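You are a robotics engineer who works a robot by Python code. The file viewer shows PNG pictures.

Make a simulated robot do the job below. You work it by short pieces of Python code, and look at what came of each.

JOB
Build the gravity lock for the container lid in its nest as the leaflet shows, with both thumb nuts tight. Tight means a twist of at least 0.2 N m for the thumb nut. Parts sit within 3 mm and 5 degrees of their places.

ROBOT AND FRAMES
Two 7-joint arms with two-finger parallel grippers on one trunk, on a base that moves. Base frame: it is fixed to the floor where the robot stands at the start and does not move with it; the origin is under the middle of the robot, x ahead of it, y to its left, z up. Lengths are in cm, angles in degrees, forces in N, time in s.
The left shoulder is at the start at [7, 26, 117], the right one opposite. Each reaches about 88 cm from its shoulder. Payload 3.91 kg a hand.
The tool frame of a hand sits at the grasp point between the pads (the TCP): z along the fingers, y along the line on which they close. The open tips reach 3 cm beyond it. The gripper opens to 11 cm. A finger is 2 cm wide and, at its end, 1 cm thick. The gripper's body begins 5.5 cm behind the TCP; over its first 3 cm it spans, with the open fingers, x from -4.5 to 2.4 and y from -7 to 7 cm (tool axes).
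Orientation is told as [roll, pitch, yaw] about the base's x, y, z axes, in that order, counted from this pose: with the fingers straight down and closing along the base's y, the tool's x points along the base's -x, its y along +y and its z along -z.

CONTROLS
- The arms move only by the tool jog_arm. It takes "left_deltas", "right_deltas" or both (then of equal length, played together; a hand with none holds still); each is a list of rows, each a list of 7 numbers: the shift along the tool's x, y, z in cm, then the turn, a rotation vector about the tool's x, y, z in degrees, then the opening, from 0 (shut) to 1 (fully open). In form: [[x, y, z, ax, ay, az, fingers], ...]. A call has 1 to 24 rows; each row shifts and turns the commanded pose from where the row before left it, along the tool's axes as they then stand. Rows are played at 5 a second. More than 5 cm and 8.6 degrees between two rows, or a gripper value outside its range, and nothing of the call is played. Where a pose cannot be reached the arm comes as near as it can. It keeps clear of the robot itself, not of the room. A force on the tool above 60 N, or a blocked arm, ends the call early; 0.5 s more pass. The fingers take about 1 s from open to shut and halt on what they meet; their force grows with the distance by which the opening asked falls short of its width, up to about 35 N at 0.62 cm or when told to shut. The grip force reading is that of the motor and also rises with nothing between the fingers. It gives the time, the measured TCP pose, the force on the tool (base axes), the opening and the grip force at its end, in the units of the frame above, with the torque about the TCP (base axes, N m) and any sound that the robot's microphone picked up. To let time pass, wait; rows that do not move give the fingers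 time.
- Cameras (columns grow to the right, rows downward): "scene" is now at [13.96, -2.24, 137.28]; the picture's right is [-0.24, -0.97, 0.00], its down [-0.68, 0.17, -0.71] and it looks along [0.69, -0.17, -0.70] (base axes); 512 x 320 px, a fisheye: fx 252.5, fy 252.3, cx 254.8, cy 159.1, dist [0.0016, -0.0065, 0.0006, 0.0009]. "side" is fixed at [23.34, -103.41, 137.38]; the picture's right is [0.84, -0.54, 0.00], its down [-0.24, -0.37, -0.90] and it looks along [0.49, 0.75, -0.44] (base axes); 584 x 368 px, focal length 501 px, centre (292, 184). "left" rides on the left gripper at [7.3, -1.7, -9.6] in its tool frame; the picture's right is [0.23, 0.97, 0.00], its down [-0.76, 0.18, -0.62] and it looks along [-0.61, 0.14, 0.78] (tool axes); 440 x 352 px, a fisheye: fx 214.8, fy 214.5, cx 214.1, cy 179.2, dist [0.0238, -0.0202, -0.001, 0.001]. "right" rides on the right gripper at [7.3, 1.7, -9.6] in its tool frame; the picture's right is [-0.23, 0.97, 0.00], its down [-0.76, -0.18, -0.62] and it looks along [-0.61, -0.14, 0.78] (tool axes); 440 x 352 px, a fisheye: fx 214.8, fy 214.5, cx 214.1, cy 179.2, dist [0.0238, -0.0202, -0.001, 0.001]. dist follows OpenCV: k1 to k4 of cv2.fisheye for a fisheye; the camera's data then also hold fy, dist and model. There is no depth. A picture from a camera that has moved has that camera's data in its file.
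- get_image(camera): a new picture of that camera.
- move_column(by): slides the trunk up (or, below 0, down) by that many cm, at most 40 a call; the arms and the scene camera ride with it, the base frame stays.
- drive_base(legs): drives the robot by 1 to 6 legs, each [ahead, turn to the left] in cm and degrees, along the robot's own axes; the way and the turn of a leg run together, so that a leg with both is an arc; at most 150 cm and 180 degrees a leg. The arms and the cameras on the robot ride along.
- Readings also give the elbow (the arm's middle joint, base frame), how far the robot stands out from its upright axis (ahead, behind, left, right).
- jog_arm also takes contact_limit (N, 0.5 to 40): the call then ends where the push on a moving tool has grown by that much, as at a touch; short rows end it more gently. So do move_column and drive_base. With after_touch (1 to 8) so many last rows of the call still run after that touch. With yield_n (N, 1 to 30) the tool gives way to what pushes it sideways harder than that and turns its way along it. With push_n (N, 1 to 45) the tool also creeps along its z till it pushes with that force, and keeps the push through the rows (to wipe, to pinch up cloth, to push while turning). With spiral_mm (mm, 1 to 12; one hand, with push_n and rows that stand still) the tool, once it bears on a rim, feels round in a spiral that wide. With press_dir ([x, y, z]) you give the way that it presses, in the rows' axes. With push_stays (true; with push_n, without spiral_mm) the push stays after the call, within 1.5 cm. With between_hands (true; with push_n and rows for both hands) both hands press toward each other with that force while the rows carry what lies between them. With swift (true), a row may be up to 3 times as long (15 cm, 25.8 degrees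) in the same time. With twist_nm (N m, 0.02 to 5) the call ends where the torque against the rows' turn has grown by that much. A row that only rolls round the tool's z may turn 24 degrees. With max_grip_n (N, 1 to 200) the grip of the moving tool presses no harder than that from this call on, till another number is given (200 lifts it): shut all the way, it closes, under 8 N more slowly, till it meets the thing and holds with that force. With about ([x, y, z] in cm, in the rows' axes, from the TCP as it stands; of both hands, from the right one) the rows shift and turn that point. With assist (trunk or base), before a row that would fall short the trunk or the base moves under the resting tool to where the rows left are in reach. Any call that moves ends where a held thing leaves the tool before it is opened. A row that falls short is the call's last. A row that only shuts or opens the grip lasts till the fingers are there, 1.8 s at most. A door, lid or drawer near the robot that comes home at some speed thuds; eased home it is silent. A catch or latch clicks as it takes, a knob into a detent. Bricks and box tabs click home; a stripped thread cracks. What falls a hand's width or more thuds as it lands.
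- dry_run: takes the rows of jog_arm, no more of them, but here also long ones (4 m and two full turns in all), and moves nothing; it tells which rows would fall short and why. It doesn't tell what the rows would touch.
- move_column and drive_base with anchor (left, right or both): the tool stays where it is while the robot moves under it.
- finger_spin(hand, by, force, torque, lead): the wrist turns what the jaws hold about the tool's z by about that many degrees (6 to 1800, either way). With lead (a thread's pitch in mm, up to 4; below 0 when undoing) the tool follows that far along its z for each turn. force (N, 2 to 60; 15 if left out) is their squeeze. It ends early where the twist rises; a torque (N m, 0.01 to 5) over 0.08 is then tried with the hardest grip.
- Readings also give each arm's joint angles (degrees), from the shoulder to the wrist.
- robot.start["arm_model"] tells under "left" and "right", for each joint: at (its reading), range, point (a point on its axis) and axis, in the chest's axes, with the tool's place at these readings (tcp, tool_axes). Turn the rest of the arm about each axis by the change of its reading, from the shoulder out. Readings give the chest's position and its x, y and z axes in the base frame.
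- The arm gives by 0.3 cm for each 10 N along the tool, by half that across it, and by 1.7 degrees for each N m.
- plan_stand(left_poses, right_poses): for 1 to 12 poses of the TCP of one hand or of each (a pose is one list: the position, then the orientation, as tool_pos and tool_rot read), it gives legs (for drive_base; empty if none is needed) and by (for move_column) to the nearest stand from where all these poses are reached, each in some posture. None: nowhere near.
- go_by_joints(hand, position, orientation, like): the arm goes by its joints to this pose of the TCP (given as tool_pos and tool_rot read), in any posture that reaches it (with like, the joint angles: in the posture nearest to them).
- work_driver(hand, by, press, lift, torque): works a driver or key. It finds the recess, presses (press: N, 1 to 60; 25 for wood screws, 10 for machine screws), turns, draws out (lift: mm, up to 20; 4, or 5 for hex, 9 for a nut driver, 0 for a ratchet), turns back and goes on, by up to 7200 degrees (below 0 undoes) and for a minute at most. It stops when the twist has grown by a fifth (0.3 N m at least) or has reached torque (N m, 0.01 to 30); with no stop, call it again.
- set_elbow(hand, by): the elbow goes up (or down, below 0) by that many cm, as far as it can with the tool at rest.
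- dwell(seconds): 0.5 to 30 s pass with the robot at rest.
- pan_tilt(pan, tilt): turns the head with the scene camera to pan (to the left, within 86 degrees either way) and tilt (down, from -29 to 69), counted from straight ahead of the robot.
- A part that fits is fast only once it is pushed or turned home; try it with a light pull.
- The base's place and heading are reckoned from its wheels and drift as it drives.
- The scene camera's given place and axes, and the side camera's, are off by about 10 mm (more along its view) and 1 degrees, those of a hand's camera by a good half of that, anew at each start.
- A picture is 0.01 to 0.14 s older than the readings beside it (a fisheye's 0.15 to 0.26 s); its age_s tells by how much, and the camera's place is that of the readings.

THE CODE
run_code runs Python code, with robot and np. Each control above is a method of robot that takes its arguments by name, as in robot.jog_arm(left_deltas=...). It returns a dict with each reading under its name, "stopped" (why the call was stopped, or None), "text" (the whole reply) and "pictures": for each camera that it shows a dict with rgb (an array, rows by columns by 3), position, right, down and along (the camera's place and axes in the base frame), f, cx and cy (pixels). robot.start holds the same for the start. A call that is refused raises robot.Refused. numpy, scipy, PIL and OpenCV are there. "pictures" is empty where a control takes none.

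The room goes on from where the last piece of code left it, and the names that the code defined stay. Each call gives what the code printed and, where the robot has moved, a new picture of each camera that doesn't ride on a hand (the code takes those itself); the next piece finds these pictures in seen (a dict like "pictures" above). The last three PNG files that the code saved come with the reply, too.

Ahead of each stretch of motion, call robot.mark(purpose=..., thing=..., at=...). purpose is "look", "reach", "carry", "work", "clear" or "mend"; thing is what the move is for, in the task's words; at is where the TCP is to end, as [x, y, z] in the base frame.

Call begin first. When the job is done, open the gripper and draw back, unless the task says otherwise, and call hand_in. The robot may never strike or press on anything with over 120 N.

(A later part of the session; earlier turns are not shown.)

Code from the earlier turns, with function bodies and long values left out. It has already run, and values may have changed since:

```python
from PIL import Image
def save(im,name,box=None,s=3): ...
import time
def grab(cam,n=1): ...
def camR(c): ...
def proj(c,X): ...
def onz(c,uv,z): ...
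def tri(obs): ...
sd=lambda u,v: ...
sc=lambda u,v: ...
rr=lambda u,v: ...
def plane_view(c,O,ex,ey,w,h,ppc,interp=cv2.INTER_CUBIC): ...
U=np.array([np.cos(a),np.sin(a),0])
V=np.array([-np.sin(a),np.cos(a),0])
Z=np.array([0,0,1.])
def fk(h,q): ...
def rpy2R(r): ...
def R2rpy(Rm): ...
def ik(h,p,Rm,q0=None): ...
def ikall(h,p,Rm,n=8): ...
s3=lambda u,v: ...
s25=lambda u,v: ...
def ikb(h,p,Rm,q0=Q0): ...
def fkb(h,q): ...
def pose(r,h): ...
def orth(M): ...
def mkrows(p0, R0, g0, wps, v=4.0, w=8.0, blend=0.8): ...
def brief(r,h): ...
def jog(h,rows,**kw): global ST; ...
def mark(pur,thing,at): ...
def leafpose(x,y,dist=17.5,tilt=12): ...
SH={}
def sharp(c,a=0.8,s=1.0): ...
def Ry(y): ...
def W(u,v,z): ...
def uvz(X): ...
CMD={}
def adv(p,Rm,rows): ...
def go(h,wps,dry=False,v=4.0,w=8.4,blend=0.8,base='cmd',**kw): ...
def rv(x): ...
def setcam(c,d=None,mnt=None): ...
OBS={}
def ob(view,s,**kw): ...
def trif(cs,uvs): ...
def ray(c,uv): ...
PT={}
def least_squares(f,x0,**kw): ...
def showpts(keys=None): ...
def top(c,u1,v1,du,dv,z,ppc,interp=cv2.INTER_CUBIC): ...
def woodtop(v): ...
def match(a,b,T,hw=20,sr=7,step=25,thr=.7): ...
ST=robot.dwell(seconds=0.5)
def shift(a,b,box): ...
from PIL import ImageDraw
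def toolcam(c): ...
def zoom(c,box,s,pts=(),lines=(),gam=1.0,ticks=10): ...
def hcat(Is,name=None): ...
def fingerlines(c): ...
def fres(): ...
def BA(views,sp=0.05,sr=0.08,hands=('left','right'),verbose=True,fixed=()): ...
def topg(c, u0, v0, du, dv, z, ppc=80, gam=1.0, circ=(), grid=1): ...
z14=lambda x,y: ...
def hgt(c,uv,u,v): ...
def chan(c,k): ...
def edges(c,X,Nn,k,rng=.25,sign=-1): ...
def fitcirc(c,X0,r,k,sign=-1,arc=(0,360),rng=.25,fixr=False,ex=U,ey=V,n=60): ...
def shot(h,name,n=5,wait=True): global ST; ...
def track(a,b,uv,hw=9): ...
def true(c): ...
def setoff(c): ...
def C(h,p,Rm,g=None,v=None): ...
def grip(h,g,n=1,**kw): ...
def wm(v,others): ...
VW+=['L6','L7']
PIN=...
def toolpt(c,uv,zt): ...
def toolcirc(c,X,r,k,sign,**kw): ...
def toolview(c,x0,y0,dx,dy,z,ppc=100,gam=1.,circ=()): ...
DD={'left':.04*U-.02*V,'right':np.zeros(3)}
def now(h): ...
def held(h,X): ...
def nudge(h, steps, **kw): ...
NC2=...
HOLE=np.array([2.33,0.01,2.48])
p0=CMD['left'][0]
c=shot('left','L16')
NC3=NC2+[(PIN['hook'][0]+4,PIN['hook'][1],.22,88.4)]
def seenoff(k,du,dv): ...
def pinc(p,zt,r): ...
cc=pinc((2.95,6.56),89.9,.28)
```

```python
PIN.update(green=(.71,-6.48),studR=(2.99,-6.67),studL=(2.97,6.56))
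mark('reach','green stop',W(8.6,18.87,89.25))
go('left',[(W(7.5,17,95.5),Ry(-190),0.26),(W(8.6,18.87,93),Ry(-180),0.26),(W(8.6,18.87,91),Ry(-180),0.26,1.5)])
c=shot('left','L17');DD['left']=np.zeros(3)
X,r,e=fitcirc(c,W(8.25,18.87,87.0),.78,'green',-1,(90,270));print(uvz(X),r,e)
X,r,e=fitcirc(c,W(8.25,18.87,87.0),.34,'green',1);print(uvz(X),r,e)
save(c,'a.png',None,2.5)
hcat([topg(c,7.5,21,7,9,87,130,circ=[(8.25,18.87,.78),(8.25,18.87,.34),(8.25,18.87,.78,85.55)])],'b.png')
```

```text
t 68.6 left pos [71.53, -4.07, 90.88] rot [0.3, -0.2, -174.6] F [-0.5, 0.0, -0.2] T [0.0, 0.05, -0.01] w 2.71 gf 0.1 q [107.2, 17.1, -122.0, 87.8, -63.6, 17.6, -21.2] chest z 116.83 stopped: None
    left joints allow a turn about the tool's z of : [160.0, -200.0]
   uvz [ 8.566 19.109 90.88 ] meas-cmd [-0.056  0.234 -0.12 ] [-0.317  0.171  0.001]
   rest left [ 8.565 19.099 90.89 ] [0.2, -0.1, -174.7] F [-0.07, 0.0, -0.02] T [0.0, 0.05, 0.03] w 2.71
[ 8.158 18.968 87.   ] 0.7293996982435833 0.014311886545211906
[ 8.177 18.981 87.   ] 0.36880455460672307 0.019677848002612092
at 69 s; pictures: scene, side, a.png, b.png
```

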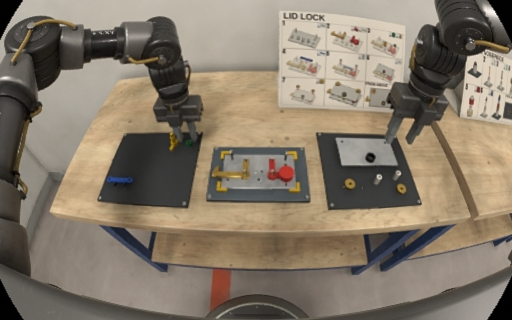

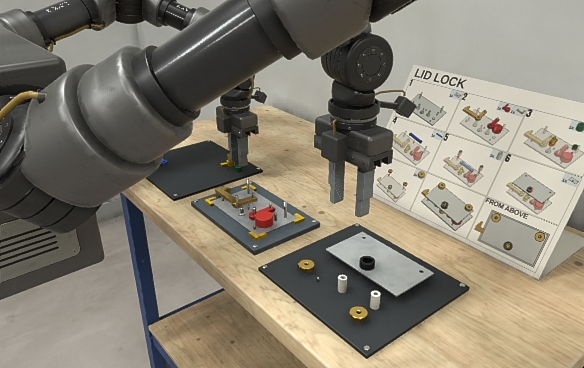

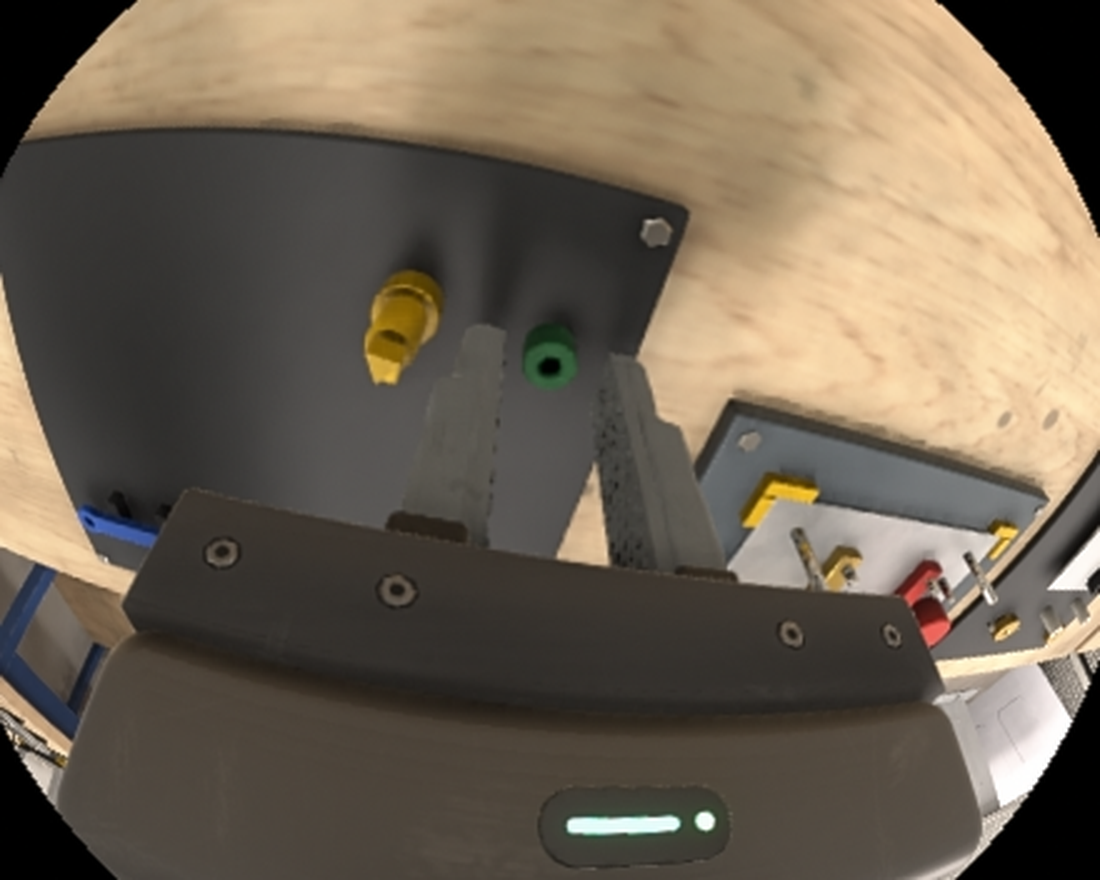

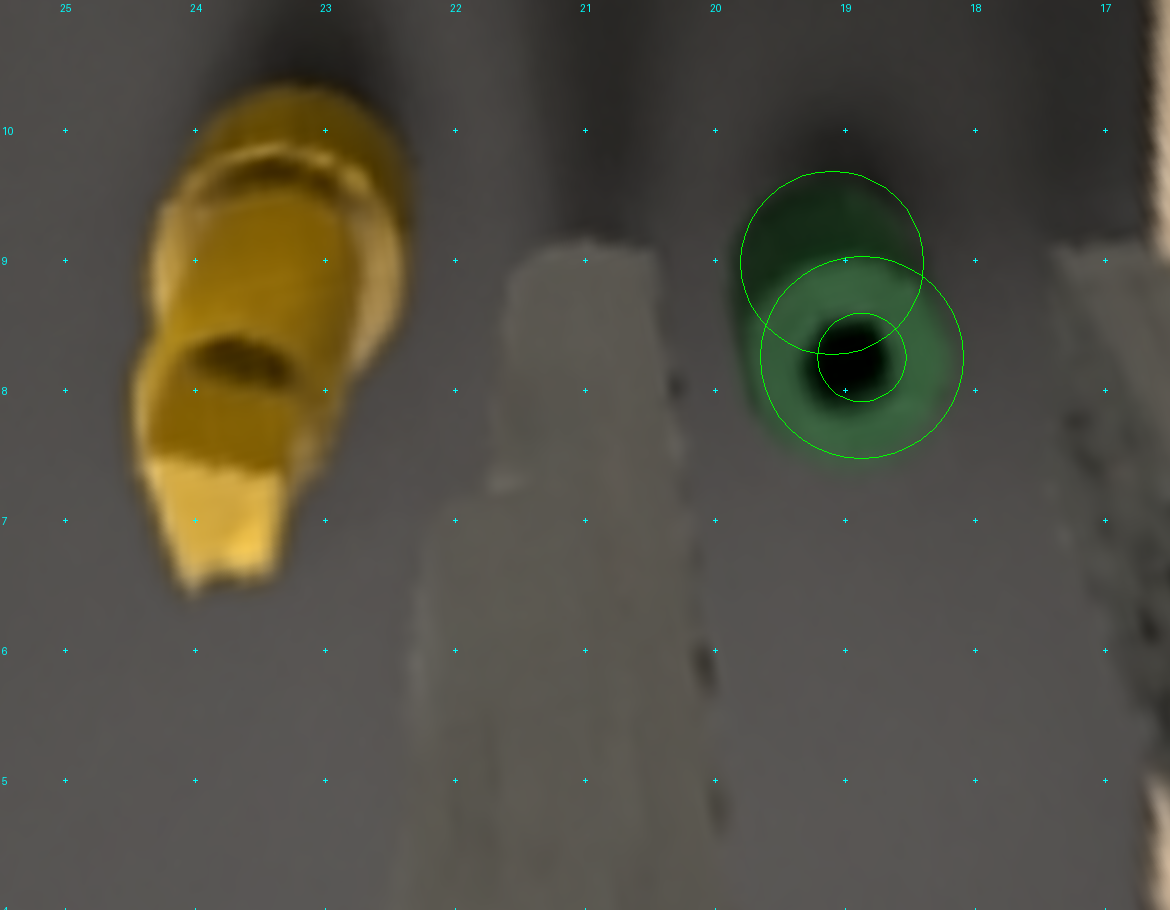

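```python
nudge('left',[(-.04,-.08,-.9),(0,0,-.72)])
grip('left',0)
c=shot('left','L18');p,Rm=true(c)
X,r,e=fitcirc(c,W(8.2,18.97,87.0),.36,'green',1);print(uvz(X),r,e,Rm.T@(X-p));g=uvz(X)
X,r,e=fitcirc(c,W(8.2,18.97,87.0),.75,'green',-1,(-50,50,130,230));print(uvz(X),r,e,Rm.T@(X-p))
for k in ('L17','L18'):
    X,r,e=fitcirc(SH[k],W(12.6,16.9,85.89),.38,'lum',-1);print(k,'screw',uvz(X),r,e)
hcat([topg(c,7.5,21,7,9,87,130,gam=.7,circ=[(g[0],g[1],.76),(g[0],g[1],.35),(g[0],g[1],.76,85.6)])],'b.png')
```

```text
t 70.0 left pos [71.81, -4.3, 89.26] rot [0.2, -0.1, -174.7] F [0.8, 0.0, 0.1] T [-0.01, -0.02, -0.01] w 2.71 gf 0.1 q [105.3, 16.6, -122.3, 87.1, -62.7, 16.2, -21.3] chest z 116.83 stopped: None
    left joints allow a turn about the tool's z of : [160.0, -200.0]
   tcp [ 8.823 18.853 89.26 ] meas-cmd [ 0.256  0.088 -0.12 ]
t 70.8 left pos [71.55, -4.4, 89.11] rot [0.2, -0.1, -174.7] F [-0.4, -0.6, -0.2] T [0.02, 0.02, -0.01] w 1.46 gf 35.6 q [105.3, 16.6, -122.2, 87.3, -62.7, 16.1, -21.1] chest z 116.83 stopped: None
    left_mean force : [-0.04, 0.23, 0.02]
    right_mean force : [-0.1, 0.05, 0.08]
    left joints allow a turn about the tool's z of : [160.0, -200.0]
   rest left [ 8.556 18.788 89.12 ] [0.2, -0.1, -174.7] F [-0.09, 0.16, -0.02] T [-0.02, -0.02, 0.04] w 1.46
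[ 8.105 18.771 87.   ] 0.3936726720492019 0.03460476177240947 [-0.448  0.01   2.121]
[ 8.093 18.763 87.   ] 0.7835130439221247 0.04419808079975092 [-0.46   0.019  2.121]
L17 screw [12.622 16.968 85.89 ] 0.41629495266103517 0.024525795209922947
L18 screw [12.66  16.928 85.89 ] 0.3999270155085375 0.026894323666678054
at 71 s; pictures: scene, side, b.png
```

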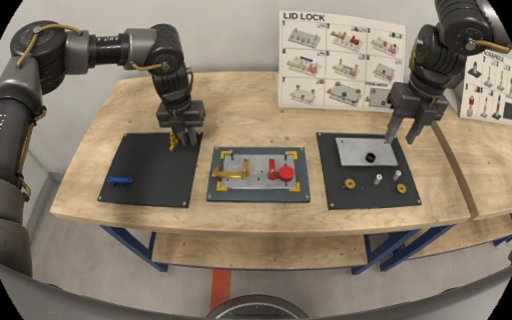

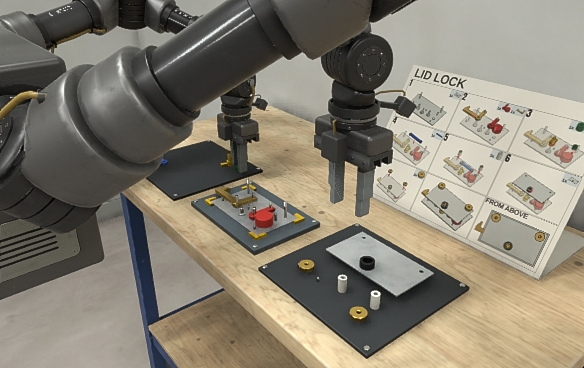

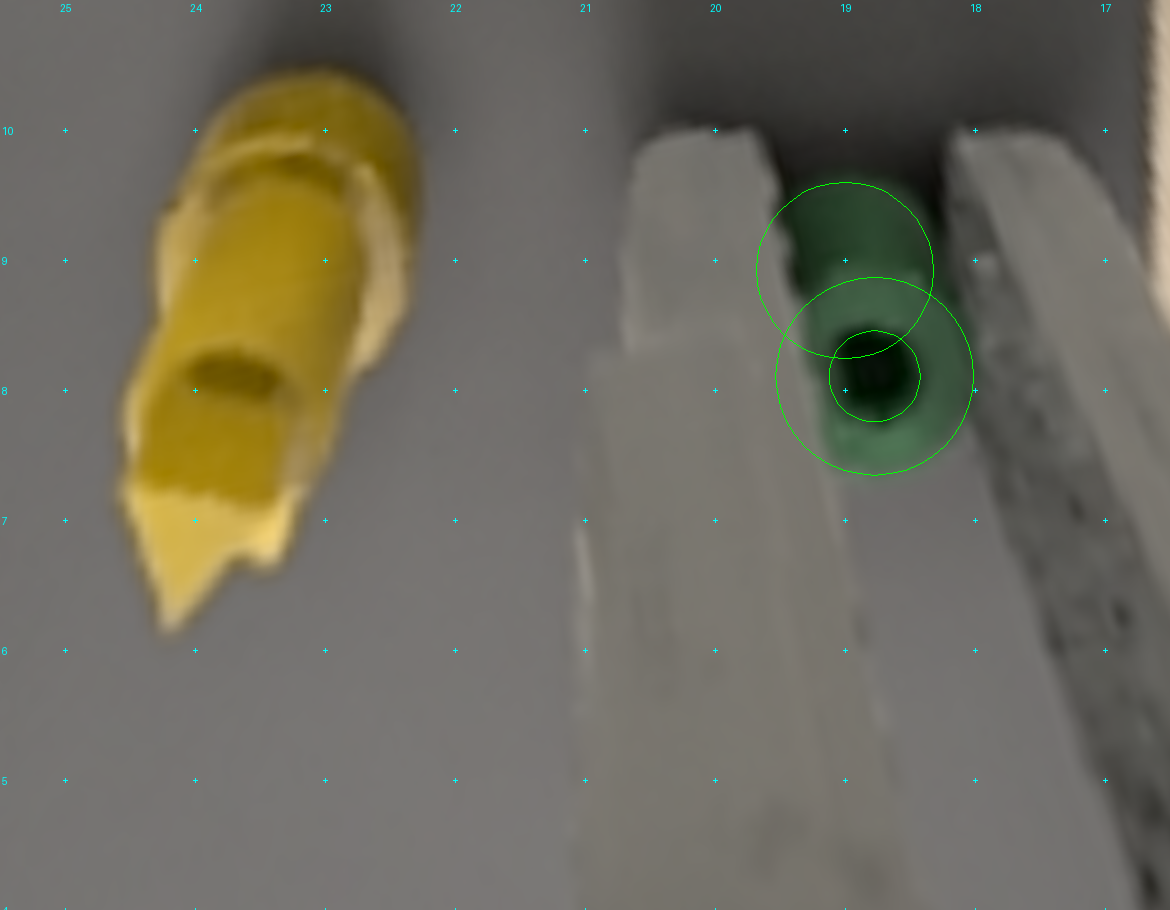

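```python
HOLE=np.array([-.41,0.01,3.5])
Rn=Ry(-180);pn=W(*PIN['green'],0)-Rn@HOLE*[1,1,0]
mark('carry','green stop',pn+90*Z)
p0=CMD['left'][0]
go('left',[(p0+4*Z,None,0,2.5),(W(7,13,95.5),Rn,0),(pn+95.5*Z,Rn,0),(pn+92.2*Z,Rn,0,1.8)])
c=shot('left','L19');print(uvz(pn),held('left',HOLE))
save(c,'a.png',None,2.5)
NC3=[(*PIN['key'],.87,86.6),(*PIN['red'],.3,88.9),(*PIN['hook'],.3,88.9),(-.93,.63,.18,87.05),(-.92,-.79,.18,87.05),(1.9,-3.25,.22,88.4),(1.88,3.08,.22,88.4),(*PIN['studR'],.27,89.9),(*PIN['studL'],.27,89.9),(*PIN['studR'],.28,86.45),(*PIN['studL'],.28,86.45)]
hcat([topg(c,0,-4.5,8,11,86.6,135,gam=.8,circ=NC3+pinc(PIN['green'],87.95,.28))],'b.png')
```

```text
t 74.2 left pos [66.47, -30.29, 91.99] rot [0.2, -0.1, -174.7] F [-0.2, -0.2, -1.0] T [-0.02, 0.0, -0.04] w 1.46 gf 35.2 q [106.2, -13.4, -112.6, 78.9, -66.6, 20.5, 2.0] chest z 116.82 stopped: None
    left joints allow a turn about the tool's z of : [140.0, -170.0]
   uvz [ 1.061 -6.519 91.99 ] meas-cmd [-0.054 -0.054 -0.21 ] [-0.208  0.081 -0.1  ]
   rest left [ 1.07 -6.53 92.  ] [0.2, -0.1, -174.7] F [-0.26, -0.08, -0.34] T [-0.02, 0.02, -0.01] w 1.46
[ 1.12 -6.47  0.  ] [ 0.654 -6.551 88.501]
at 75 s; pictures: scene, side, a.png, b.png
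```

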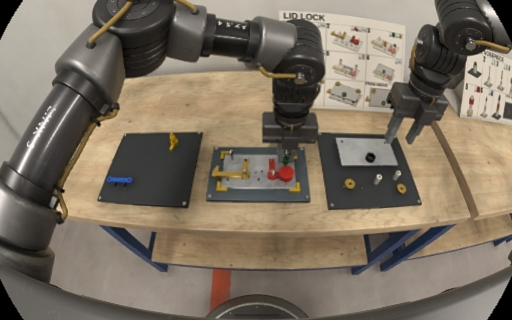

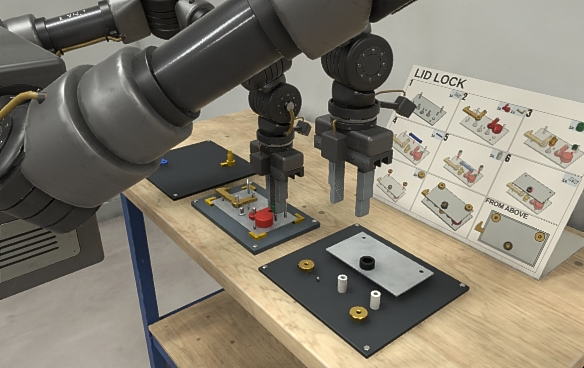

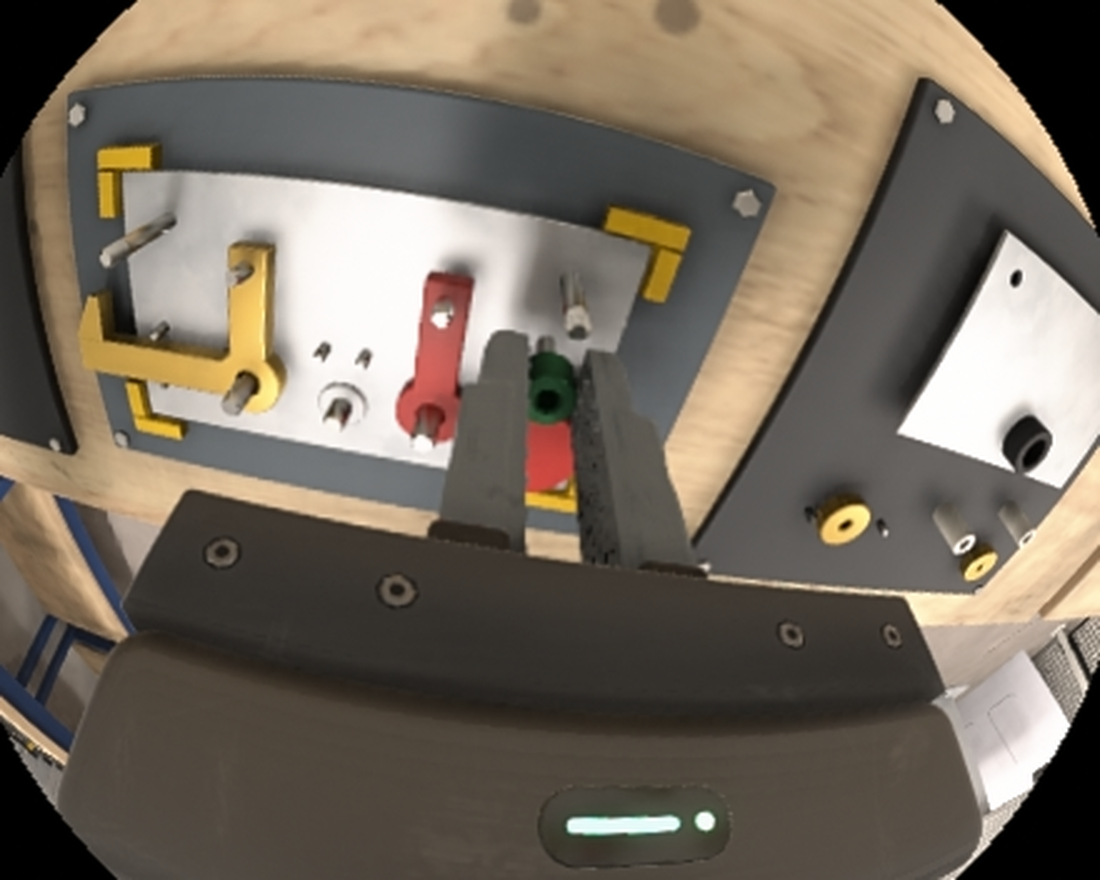

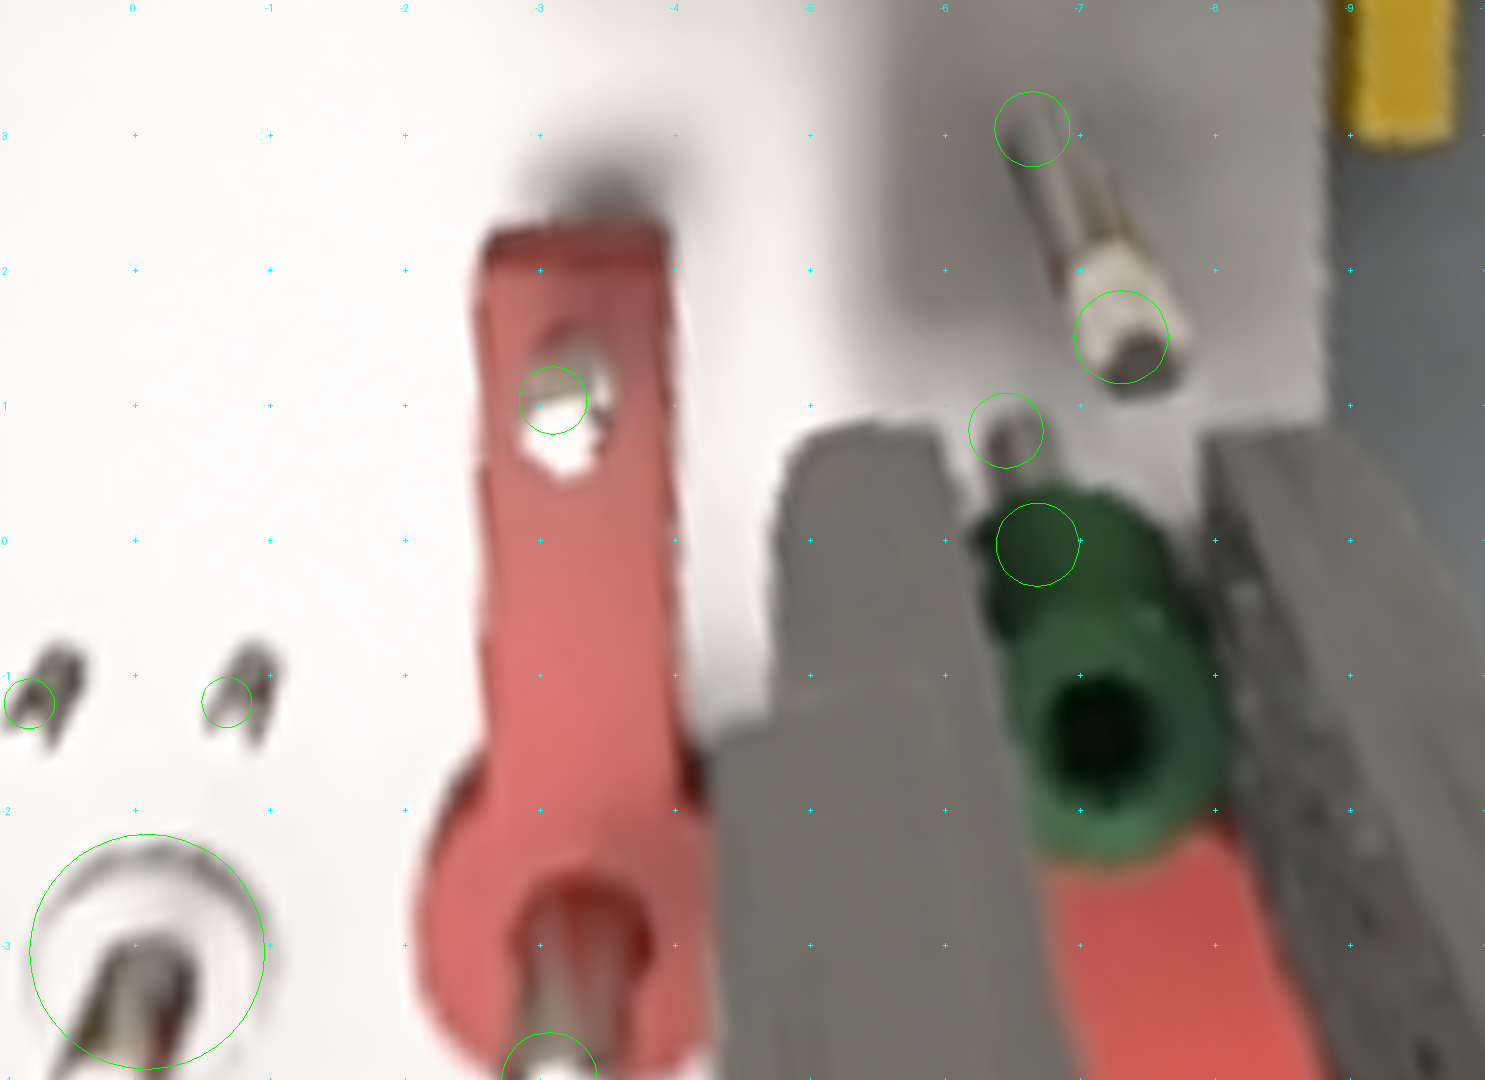

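```python
SCR=['nFL','nFR','nBL','nBR','LtFR','LtBR','LtFL','LtBL','RtFL','RtBL','RtFR','RtBR']
def autoscrew(v,names):
    c=SH[v];Is=[]
    for k in names:
        X0=PT[k];q=uvz(X0);d=dict(c);d['rgb']=np.asarray(c['rgb'],np.float32)
        X,r,e=fitcirc(c,X0,.38,'r',-1,rng=.3)
        OBS[k][v]=proj(c,X)[0];g=uvz(X);print(v,k,(g-q)[:2],round(r,2),round(e,3))
        Is.append(topg(c,q[0],q[1],1.6,1.6,q[2],80,circ=[(g[0],g[1],r)]))
    return Is
Is=autoscrew('L19',['nBL','nBR','nFL','RtBL','LtFR'])+autoscrew('L8',['nBR','RtBL'])+autoscrew('L10',['nBR','RtBL'])+autoscrew('L13',['nBL','LtBR'])
hcat(Is,'a.png')
def obt(v,u0,v0,du,dv,z,ppc,**kw):
    for k,(x,y) in kw.items(): OBS.setdefault(k,{})[v]=proj(SH[v],W(u0+du/2-y/ppc,v0+dv/2-x/ppc,z))[0]
LM={'tR':(*PIN['red'],88.9),'tH':(*PIN['hook'],88.9),'kw':(*PIN['key'],86.6),'pR':(1.9,-3.25,88.4),'pH':(1.88,3.08,88.4),'sR':(*PIN['studR'],89.9),'sL':(*PIN['studL'],89.9)}
def lmview(vs,names,name):
    I=Image.new('RGB',(220*len(names),220*len(vs)))
    for i,v in enumerate(vs):
        for j,k in enumerate(names):
            q=LM[k];J=topg(SH[v],q[0],q[1],2.2,2.2,q[2],100,grid=10,circ=[(q[0],q[1],.87 if k=='kw' else .3),(q[0],q[1],.01)]);ImageDraw.Draw(J).text((3,205),v+' '+k,fill='magenta');I.paste(J,(220*j,220*i))
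    I.save(name)
lmview(['L8','L10','L13','L16','L19'],list(LM),'b.png')
```

```text
L19 nBL [-0.035  0.01 ] 0.36 0.03
L19 nBR [-0.065 -0.116] 0.39 0.034
L19 nFL [-0.198  0.182] 0.34 0.034
L19 RtBL [-0.02  -0.211] 0.39 0.019
L19 LtFR [-0.154  0.125] 0.34 0.028
L8 nBR [ 0.077 -0.126] 0.37 0.031
L8 RtBL [ 0.06  -0.117] 0.41 0.021
L10 nBR [ 0.092 -0.102] 0.36 0.014
L10 RtBL [ 0.075 -0.14 ] 0.4 0.021
L13 nBL [0.205 0.099] 0.37 0.014
L13 LtBR [-0.009  0.035] 0.17 0.037
at 75 s; pictures: a.png, b.png
```

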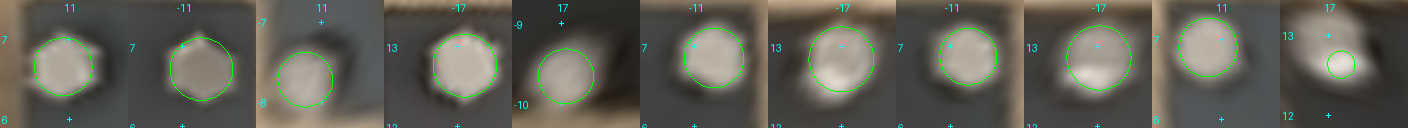

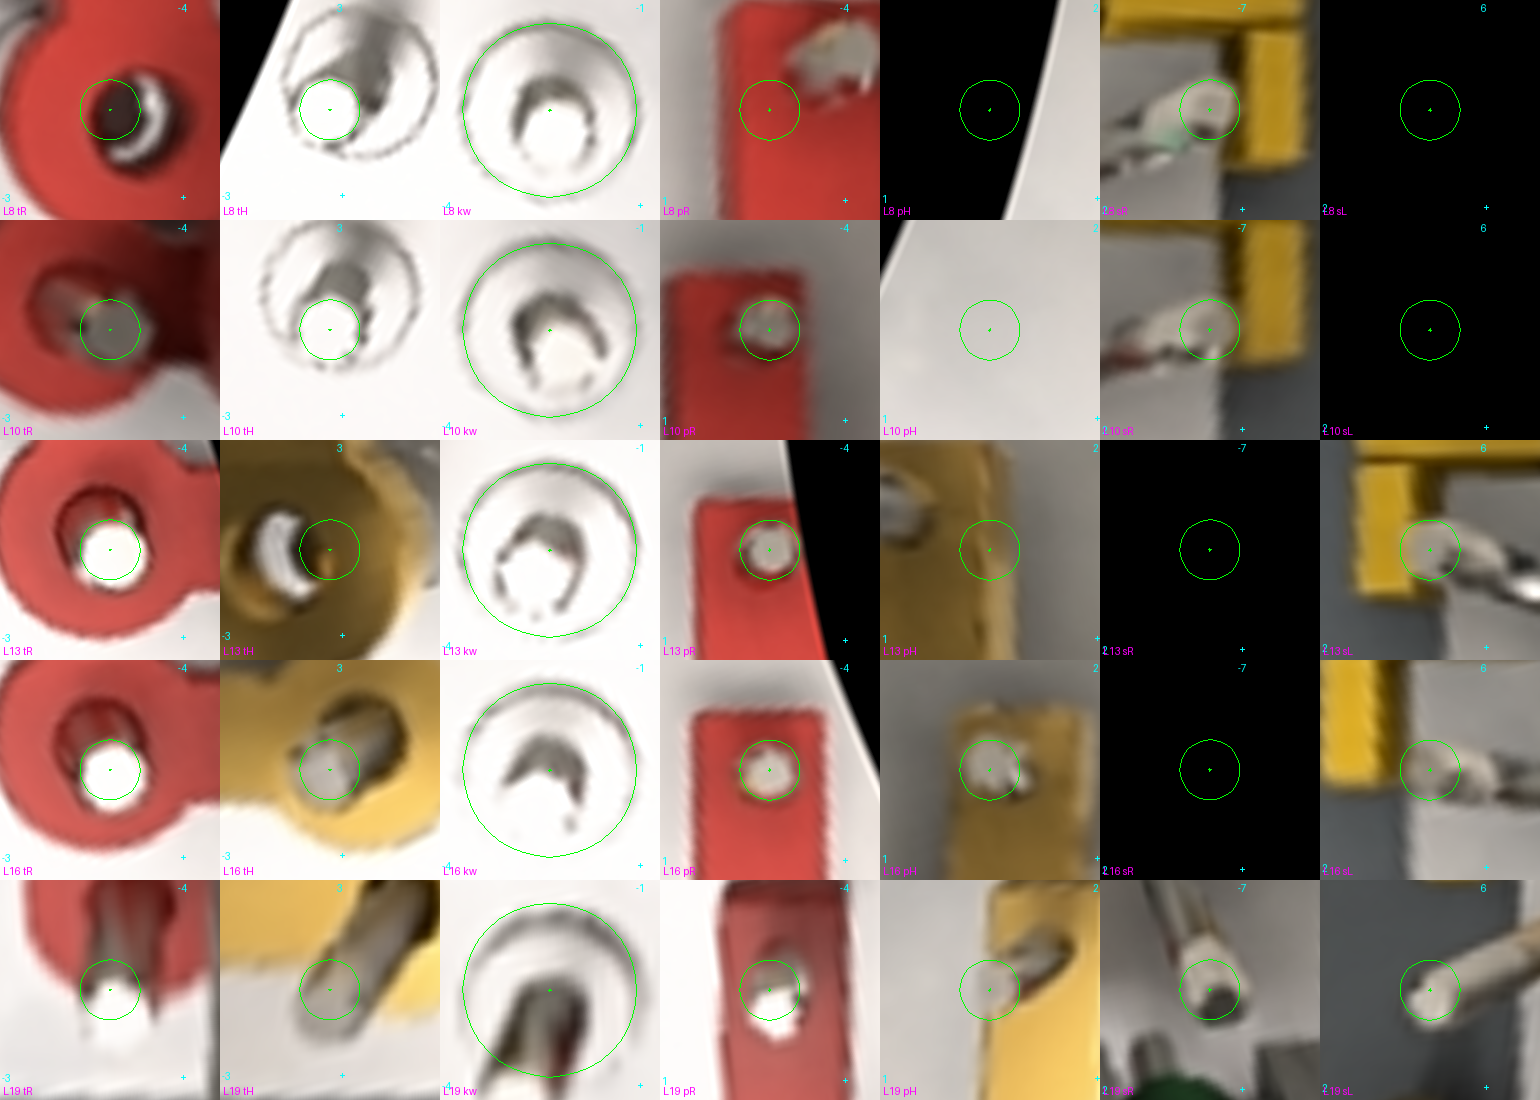

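```python
OBS['LtBR'].pop('L13')
def oblm(v,**kw):
    for k,(du,dv) in kw.items():
        q=LM[k];OBS.setdefault(k,{})[v]=proj(SH[v],W(q[0]+du,q[1]+dv,q[2]))[0]
oblm('L8',tH=(0,0),kw=(-.01,0),sR=(.04,0))
oblm('L10',tR=(-.05,-.03),tH=(-.02,0),kw=(0,0),pR=(0.01,0),sR=(.01,-.01))
oblm('L13',tR=(-.05,-.02),kw=(0,0),pR=(0,0),sL=(0,0))
oblm('L16',tR=(-.05,-.02),tH=(-.06,.01),kw=(0,0),pR=(-.01,.01),pH=(.06,0),sL=(-.01,0))
oblm('L19',tR=(-.26,-.02),tH=(-.19,.02),kw=(-.15,-.05),pR=(-.21,-.04),pH=(-.06,.02),sR=(-.13,-.1),sL=(-.1,.02))
obt('L7',-2,0,5,11,86.6,130,tR=(1197,368),tH=(256,372),kw=(727,462))
obt('L6',-1,-2,10,13,86.6,110,tR=(1100,785))
wm('L19',['L7','L6','D']);wm('L8',['L7']);wm('L10',['L7','D']);wm('L13',['L6','D']);wm('L16',['L6','D'])
autoscrew('L16',['nBL'])
VW+=['L8','L10','L13','L16','L19'];t0=time.time();BA(VW,sp=.08,sr=.1);print(time.time()-t0);showpts()
```

```text
L19 [('L7', 0), ('L6', 10), ('D', 0)]
L8 [('L7', 42)]
L10 [('L7', 50), ('D', 36)]
L13 [('L6', 5), ('D', 74)]
L16 [('L6', 6), ('D', 99)]
L16 nBL [0.094 0.061] 0.35 0.023
rms 0.5872411445918306 3994 ZT [np.float64(84.94542592016391)] 0.04466521138418174
left [ 0.053 -0.44  -0.239 -0.098 -0.342 -0.451] sd [0.019 0.016 0.032 0.036 0.04  0.058]
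right [ 0.765  0.053 -0.367  0.425 -0.665 -0.155] sd [0.026 0.024 0.034 0.067 0.077 0.078]
   L1 [-0.085  0.175  0.02  -0.09   0.039 -0.041]
   L2 [ 0.036 -0.36  -0.183 -0.818 -0.091 -0.004]
   L3 [-0.019 -0.052  0.02   0.043  0.052  0.068]
   R1 [-0.032  0.101  0.076  0.006 -0.028 -0.009]
   R2 [-0.125  0.107 -0.076 -0.092 -0.109  0.116]
   R4 [-0.053  0.103  0.039 -0.003  0.01  -0.052]
   S1 [-0.22  -1.399 -0.089  1.041  0.129  0.047]
   D [-0.564 -0.325 -0.266 -0.154  0.326  0.138]
   L4 [ 0.02  -0.095 -0.031  0.04   0.057 -0.202]
   L5 [-0.012 -0.075  0.127 -0.07  -0.126 -0.023]
   L6 [ 0.118 -0.039 -0.014  0.064  0.025 -0.069]
   L7 [-0.018  0.005 -0.005 -0.114 -0.052  0.032]
   L8 [-0.016 -0.029 -0.03  -0.051 -0.041  0.015]
   L10 [ 0.155  0.068 -0.025 -0.031  0.123  0.022]
   L13 [ 0.015 -0.117 -0.052 -0.047  0.034  0.185]
   L16 [-0.038 -0.057 -0.012 -0.096 -0.1    0.062]
   L19 [ 0.027  0.064 -0.082 -0.05   0.044 -0.   ]
16.096776962280273
LtFL [-9.571 40.938 85.904] [0.5 0.4 0.6 0.3]
LtFR [-9.495 16.833 85.936] [0.6 0.3 0.6 0.2 0.3 0.3 0.3 0.1 0.1 0.1]
LtBR [12.632 16.818 85.939] [0.3 0.3 0.6 0.4 0.6]
LtBL [12.624 41.063 85.915] [0.4 0.5 0.3 0.2 1.  1. ]
nFL [-7.515 11.059 86.265] [0.6 0.5 0.7 0.7 0.6 0.2]
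nBL [ 6.706 11.071 86.326] [0.2 0.5 0.4 0.4 0.4 0.5 0.5 0.2]
bL [-4.501 39.105 86.997] [0.1 0.1 0.1 0.1]
bR [-4.463 32.678 87.019] [0.3 0.2 0.3 0.1 0.1]
hh [ 0.638 21.957 86.436] [0.5 0.3 0.  0.2 0.5 0.3]
rh [ 7.752 37.277 86.427] [0.2 0.1 0.2 0. ]
rw [ 4.557 37.544 87.537] [0.1 0.1 0.1 0.1]
gr [ 8.249 18.884 87.033] [0.2 0.2 0.1 0.1]
rp [ 7.463 33.317 87.365] [0.3 0.1 0.1]
nFR [ -7.461 -11.136  86.293] [0.4 0.1 0.3 0.4 0.1]
nBR [  6.772 -11.121  86.346] [0.4 0.2 0.4 0.7 0.5 0.2 0.2 0.5 0.3]
RtFL [ -9.396 -16.947  85.935] [0.1 0.4 0.6 0.3 0.4 0.3]
RtFR [ -9.355 -41.106  85.906] [0.3 0.3 0.3 0.3]
RtBL [ 12.75  -16.882  85.961] [0.4 0.8 0.4 0.4 0.3 0.3 0.2 0.2 0.2]
RtBR [ 12.868 -41.063  85.885] [0.3 0.4 0.2]
n1 [ -4.288 -21.931  86.954] [0.4 0.2 0.3 0.2 0.2]
n2 [ -5.983 -36.043  87.013] [0.4 0.2 0.3]
s1 [ -3.272 -29.662  88.271] [0.5 0.2 0.3]
s2 [ -2.089 -35.668  88.278] [0.5 0.3 0.3]
cL [  8.979 -22.4    87.193] [0.4 0.3 0.3 0.1 0.3]
cR [  8.9   -35.631  87.3  ] [0.1 0.1]
tH [-2.203  3.107 88.963] [0.1 0.2 0.4 0.2 0.4]
kw [-3.094 -0.103 86.604] [0.3 0.1 0.1 0.2 0.1 0.2]
sR [ 2.956 -6.668 89.921] [0.3 0.  0.3]
tR [-2.171 -3.271 89.041] [0.3 0.2 0.2 0.3 0.3 0.3]
pR [ 1.85  -3.23  88.543] [0.2 0.1 0.2 0.3]
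sL [ 2.914  6.59  89.842] [0.2 0.1 0.2]
pH [ 1.912  3.072 88.451] [0.2 0.2]
at 75 s; pictures: none, as the robot has not moved
```

```python
PIN.update(red=(-2.17,-3.27),hook=(-2.2,3.11),key=(-3.09,-.1),green=(.67,-6.48),studR=(2.955,-6.67),studL=(2.925,6.57))
LM={'tR':(*PIN['red'],89.0),'tH':(*PIN['hook'],89.0),'kw':(*PIN['key'],86.62),'pR':(1.85,-3.23,88.5),'pH':(1.88,3.07,88.5),'sR':(*PIN['studR'],89.9),'sL':(*PIN['studL'],89.9)}
DD['left']=SH['L19']['d'][:3].copy()
nudge('left',[(0,0,-.2)]*4+[(0,0,-.3)]*3+[(0,0,-.12)]*2,contact_limit=3.5)
c=shot('left','L20');print(held('left',HOLE))
NC3=[(q[0],q[1],.87 if k=='kw' else .25,q[2]) for k,q in LM.items()]
hcat([topg(c,0,-4.5,8,11,86.6,135,gam=.8,circ=NC3+pinc(PIN['green'],88.05,.28))],'b.png')
```

```text
t 76.8 left pos [66.55, -30.24, 90.83] rot [0.2, -0.1, -174.7] F [-1.3, -0.4, -0.2] T [0.01, 0.03, 0.02] w 1.46 gf 35.7 q [104.9, -13.7, -113.2, 78.4, -66.1, 19.6, 1.8] chest z 116.82 stopped: stopped in row 8 (left hand): the force on the tool changed by as much as was asked; the commanded pose now lies on the row's line, as far along as the tool got
    left joints allow a turn about the tool's z of : [140.0, -170.0]
    stopped in row 8 (left hand) : the force on the tool changed by as much as was asked; the commanded pose now lies on the row's line, as far along as the tool got
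   tcp [ 1.178 -6.415 90.748] meas-cmd [ 0.026 -0.004  0.57 ]
   rest left [ 1.156 -6.468 90.83 ] [0.3, -0.2, -174.7] F [-1.7, -0.36, -0.07] T [-0.03, 0.1, -0.01] w 1.46
[ 0.767 -6.434 87.249]
at 77 s; pictures: scene, side, b.png
```

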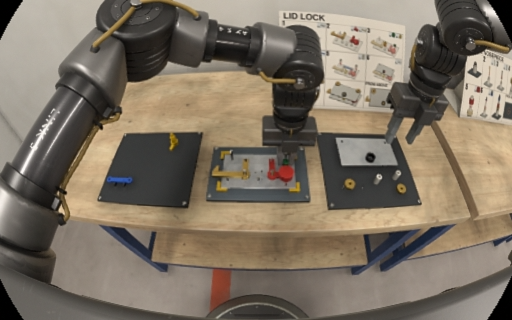

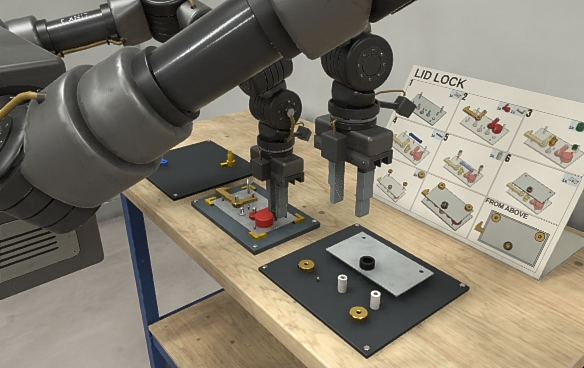

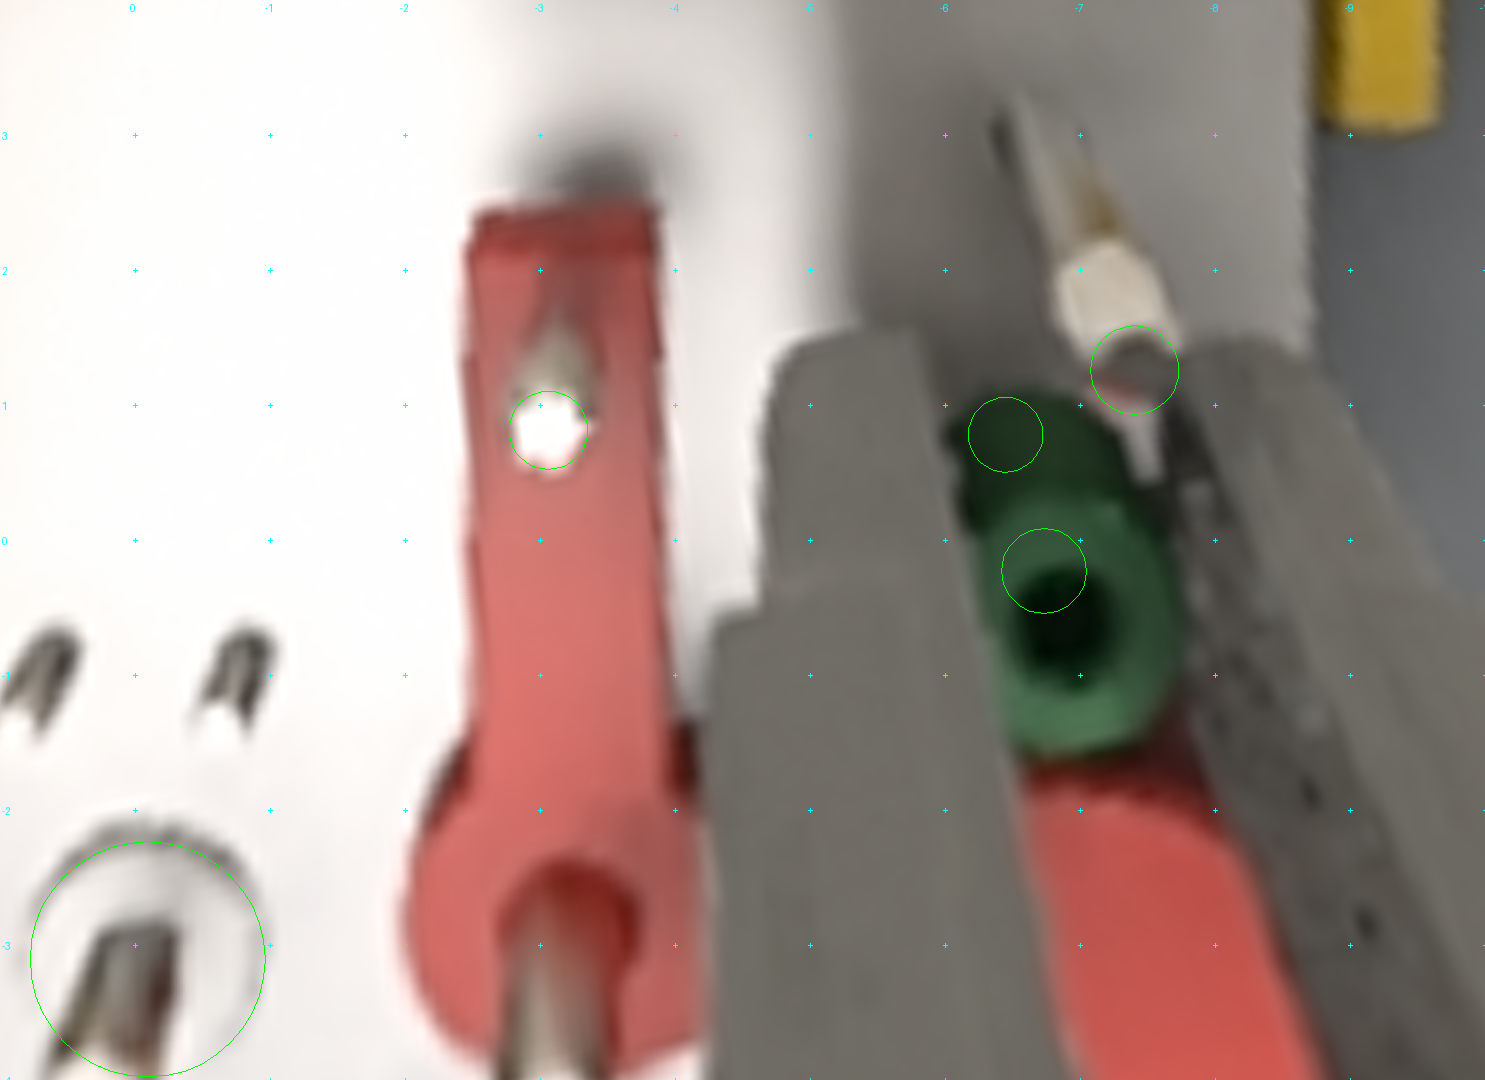

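```python
nudge('left',[(-.06,-.02,-.2)]+[(0,0,-.2)]*2+[(0,0,-.12)]*3,contact_limit=9)
c=shot('left','L21');print(held('left',HOLE))
hcat([topg(c,0,-4.5,8,11,86.6,135,gam=.8,circ=NC3+pinc(PIN['green'],88.05,.28))],'b.png')
```

```text
t 78.8 left pos [66.42, -30.33, 89.95] rot [0.2, -0.3, -174.7] F [-3.6, 0.9, 2.7] T [0.02, 0.1, -0.03] w 1.46 gf 35.1 q [104.0, -13.9, -113.8, 77.8, -65.8, 19.2, 1.5] chest z 116.77 stopped: None
    left joints allow a turn about the tool's z of : [140.0, -180.0]
   tcp [ 1.04  -6.493 89.868] meas-cmd [-0.082 -0.074  0.08 ]
   rest left [ 1.018 -6.555 89.93 ] [0.2, -0.3, -174.7] F [-3.12, 0.51, 2.35] T [0.0, 0.09, 0.02] w 1.46
[ 0.622 -6.515 86.35 ]
at 79 s; pictures: scene, side, b.png
```

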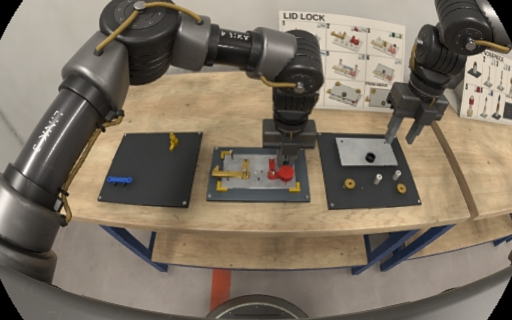

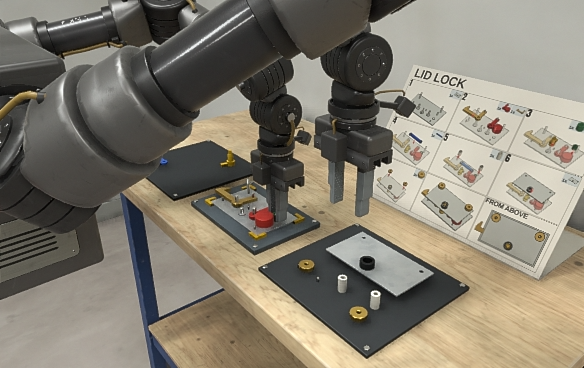

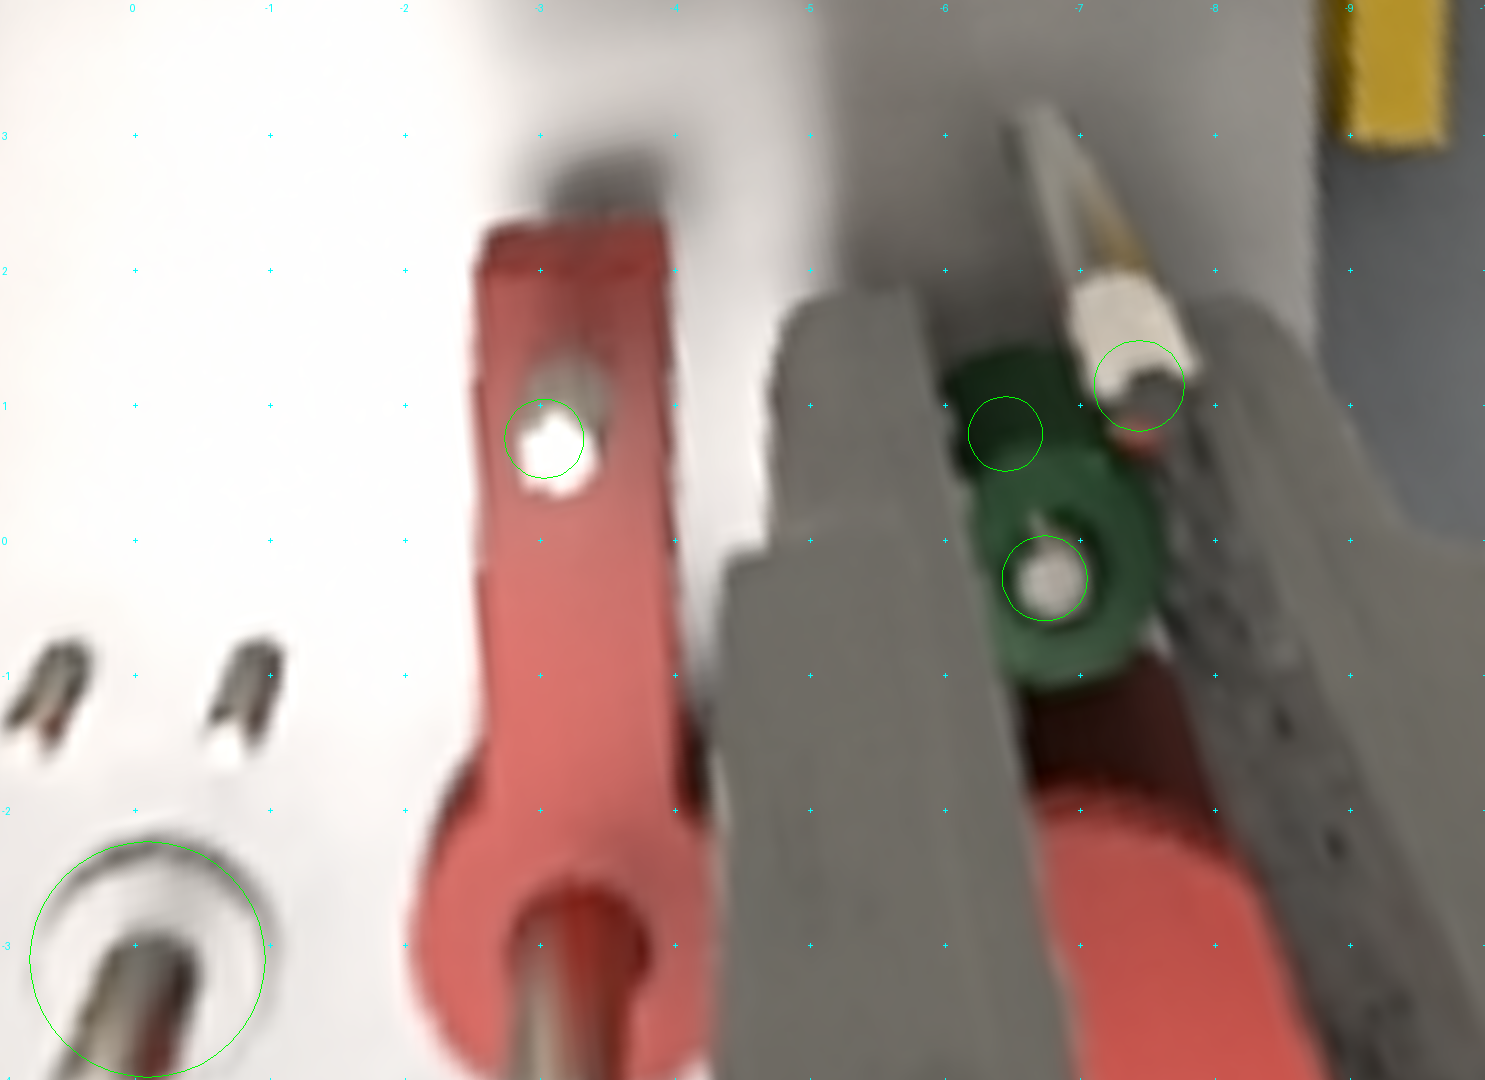

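```python
p0=CMD['left'][0]
mark('clear','green stop',p0+5.5*Z)
grip('left',0.19)
go('left',[(p0+2.4*Z,None,0.19,1.5),(p0+5.5*Z+.5*V,Ry(-173),0.22)])
c=shot('left','L22')
hcat([topg(c,0,-4.5,10,11,86.6,110,gam=.8,circ=NC3+pinc(PIN['green'],88.05,.28))],'a.png')
mark('reach','yellow key cam',W(8.85,23.25,90.3))
go('left',[(W(8.85,23.25,96),Ry(-64.7),0.27),(W(8.85,23.25,93.6),Ry(-64.7),0.27,1.8)])
c=shot('left','L23');DD['left']=np.zeros(3)
save(c,'b.png',None,2.5)
yc=lambda u,v:[(u,v,1.0,85.65),(u,v,1.0,86.85),(u,v,.75,88.65)]
hcat([topg(c,8.3,23,6,6,86.35,125,circ=yc(8.85,23.25)),topg(SH['L18'],8.3,23,6,6,86.35,125,circ=yc(8.85,23.35))],'c.png')
```

```text
t 79.8 left pos [66.73, -30.2, 89.9] rot [0.2, 0.2, -174.7] F [0.5, 0.5, 0.6] T [0.01, -0.01, 0.0] w 2.06 gf 0.0 q [103.9, -13.9, -113.9, 78.0, -65.7, 18.5, 1.7] chest z 116.82 stopped: None
    left_mean force : [-1.24, -0.23, 1.3]
    right_mean force : [-0.36, 0.08, -0.08]
    left joints allow a turn about the tool's z of : [140.0, -180.0]
t 81.1 left pos [66.69, -29.68, 95.51] rot [0.0, 0.3, -167.7] F [0.3, -0.2, -0.7] T [0.02, 0.04, -0.02] w 2.35 gf 0.1 q [108.9, -12.2, -109.1, 79.5, -70.4, 22.0, 8.1] chest z 116.83 stopped: None
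    left joints allow a turn about the tool's z of : [160.0, -170.0]
   uvz [ 1.338 -5.932 95.51 ] meas-cmd [0.235 0.078 0.14 ] [ 0.064 -0.293 -0.1  ]
   rest left [ 1.333 -5.982 95.48 ] [-0.1, 0.3, -167.8] F [0.01, 0.01, -0.07] T [0.01, -0.02, 0.02] w 2.35
t 85.2 left pos [71.58, 0.06, 93.82] rot [0.2, -0.1, -59.5] F [-0.5, -0.4, 0.2] T [0.03, -0.01, 0.02] w 2.99 gf 0.2 q [109.5, 22.6, -120.0, 88.6, -68.2, 18.3, 88.6] chest z 116.86 stopped: None
    left joints allow a turn about the tool's z of : [270.0, -80.0]
   uvz [ 9.005 23.216 93.82 ] meas-cmd [ 0.157 -0.02   0.22 ] [ 0.016 -0.223 -0.2  ]
   rest left [ 8.952 23.19  93.85 ] [0.3, 0.0, -59.2] F [0.11, -0.09, -0.09] T [0.01, -0.02, 0.03] w 2.99
at 86 s; pictures: scene, side, a.png, b.png, c.png
```

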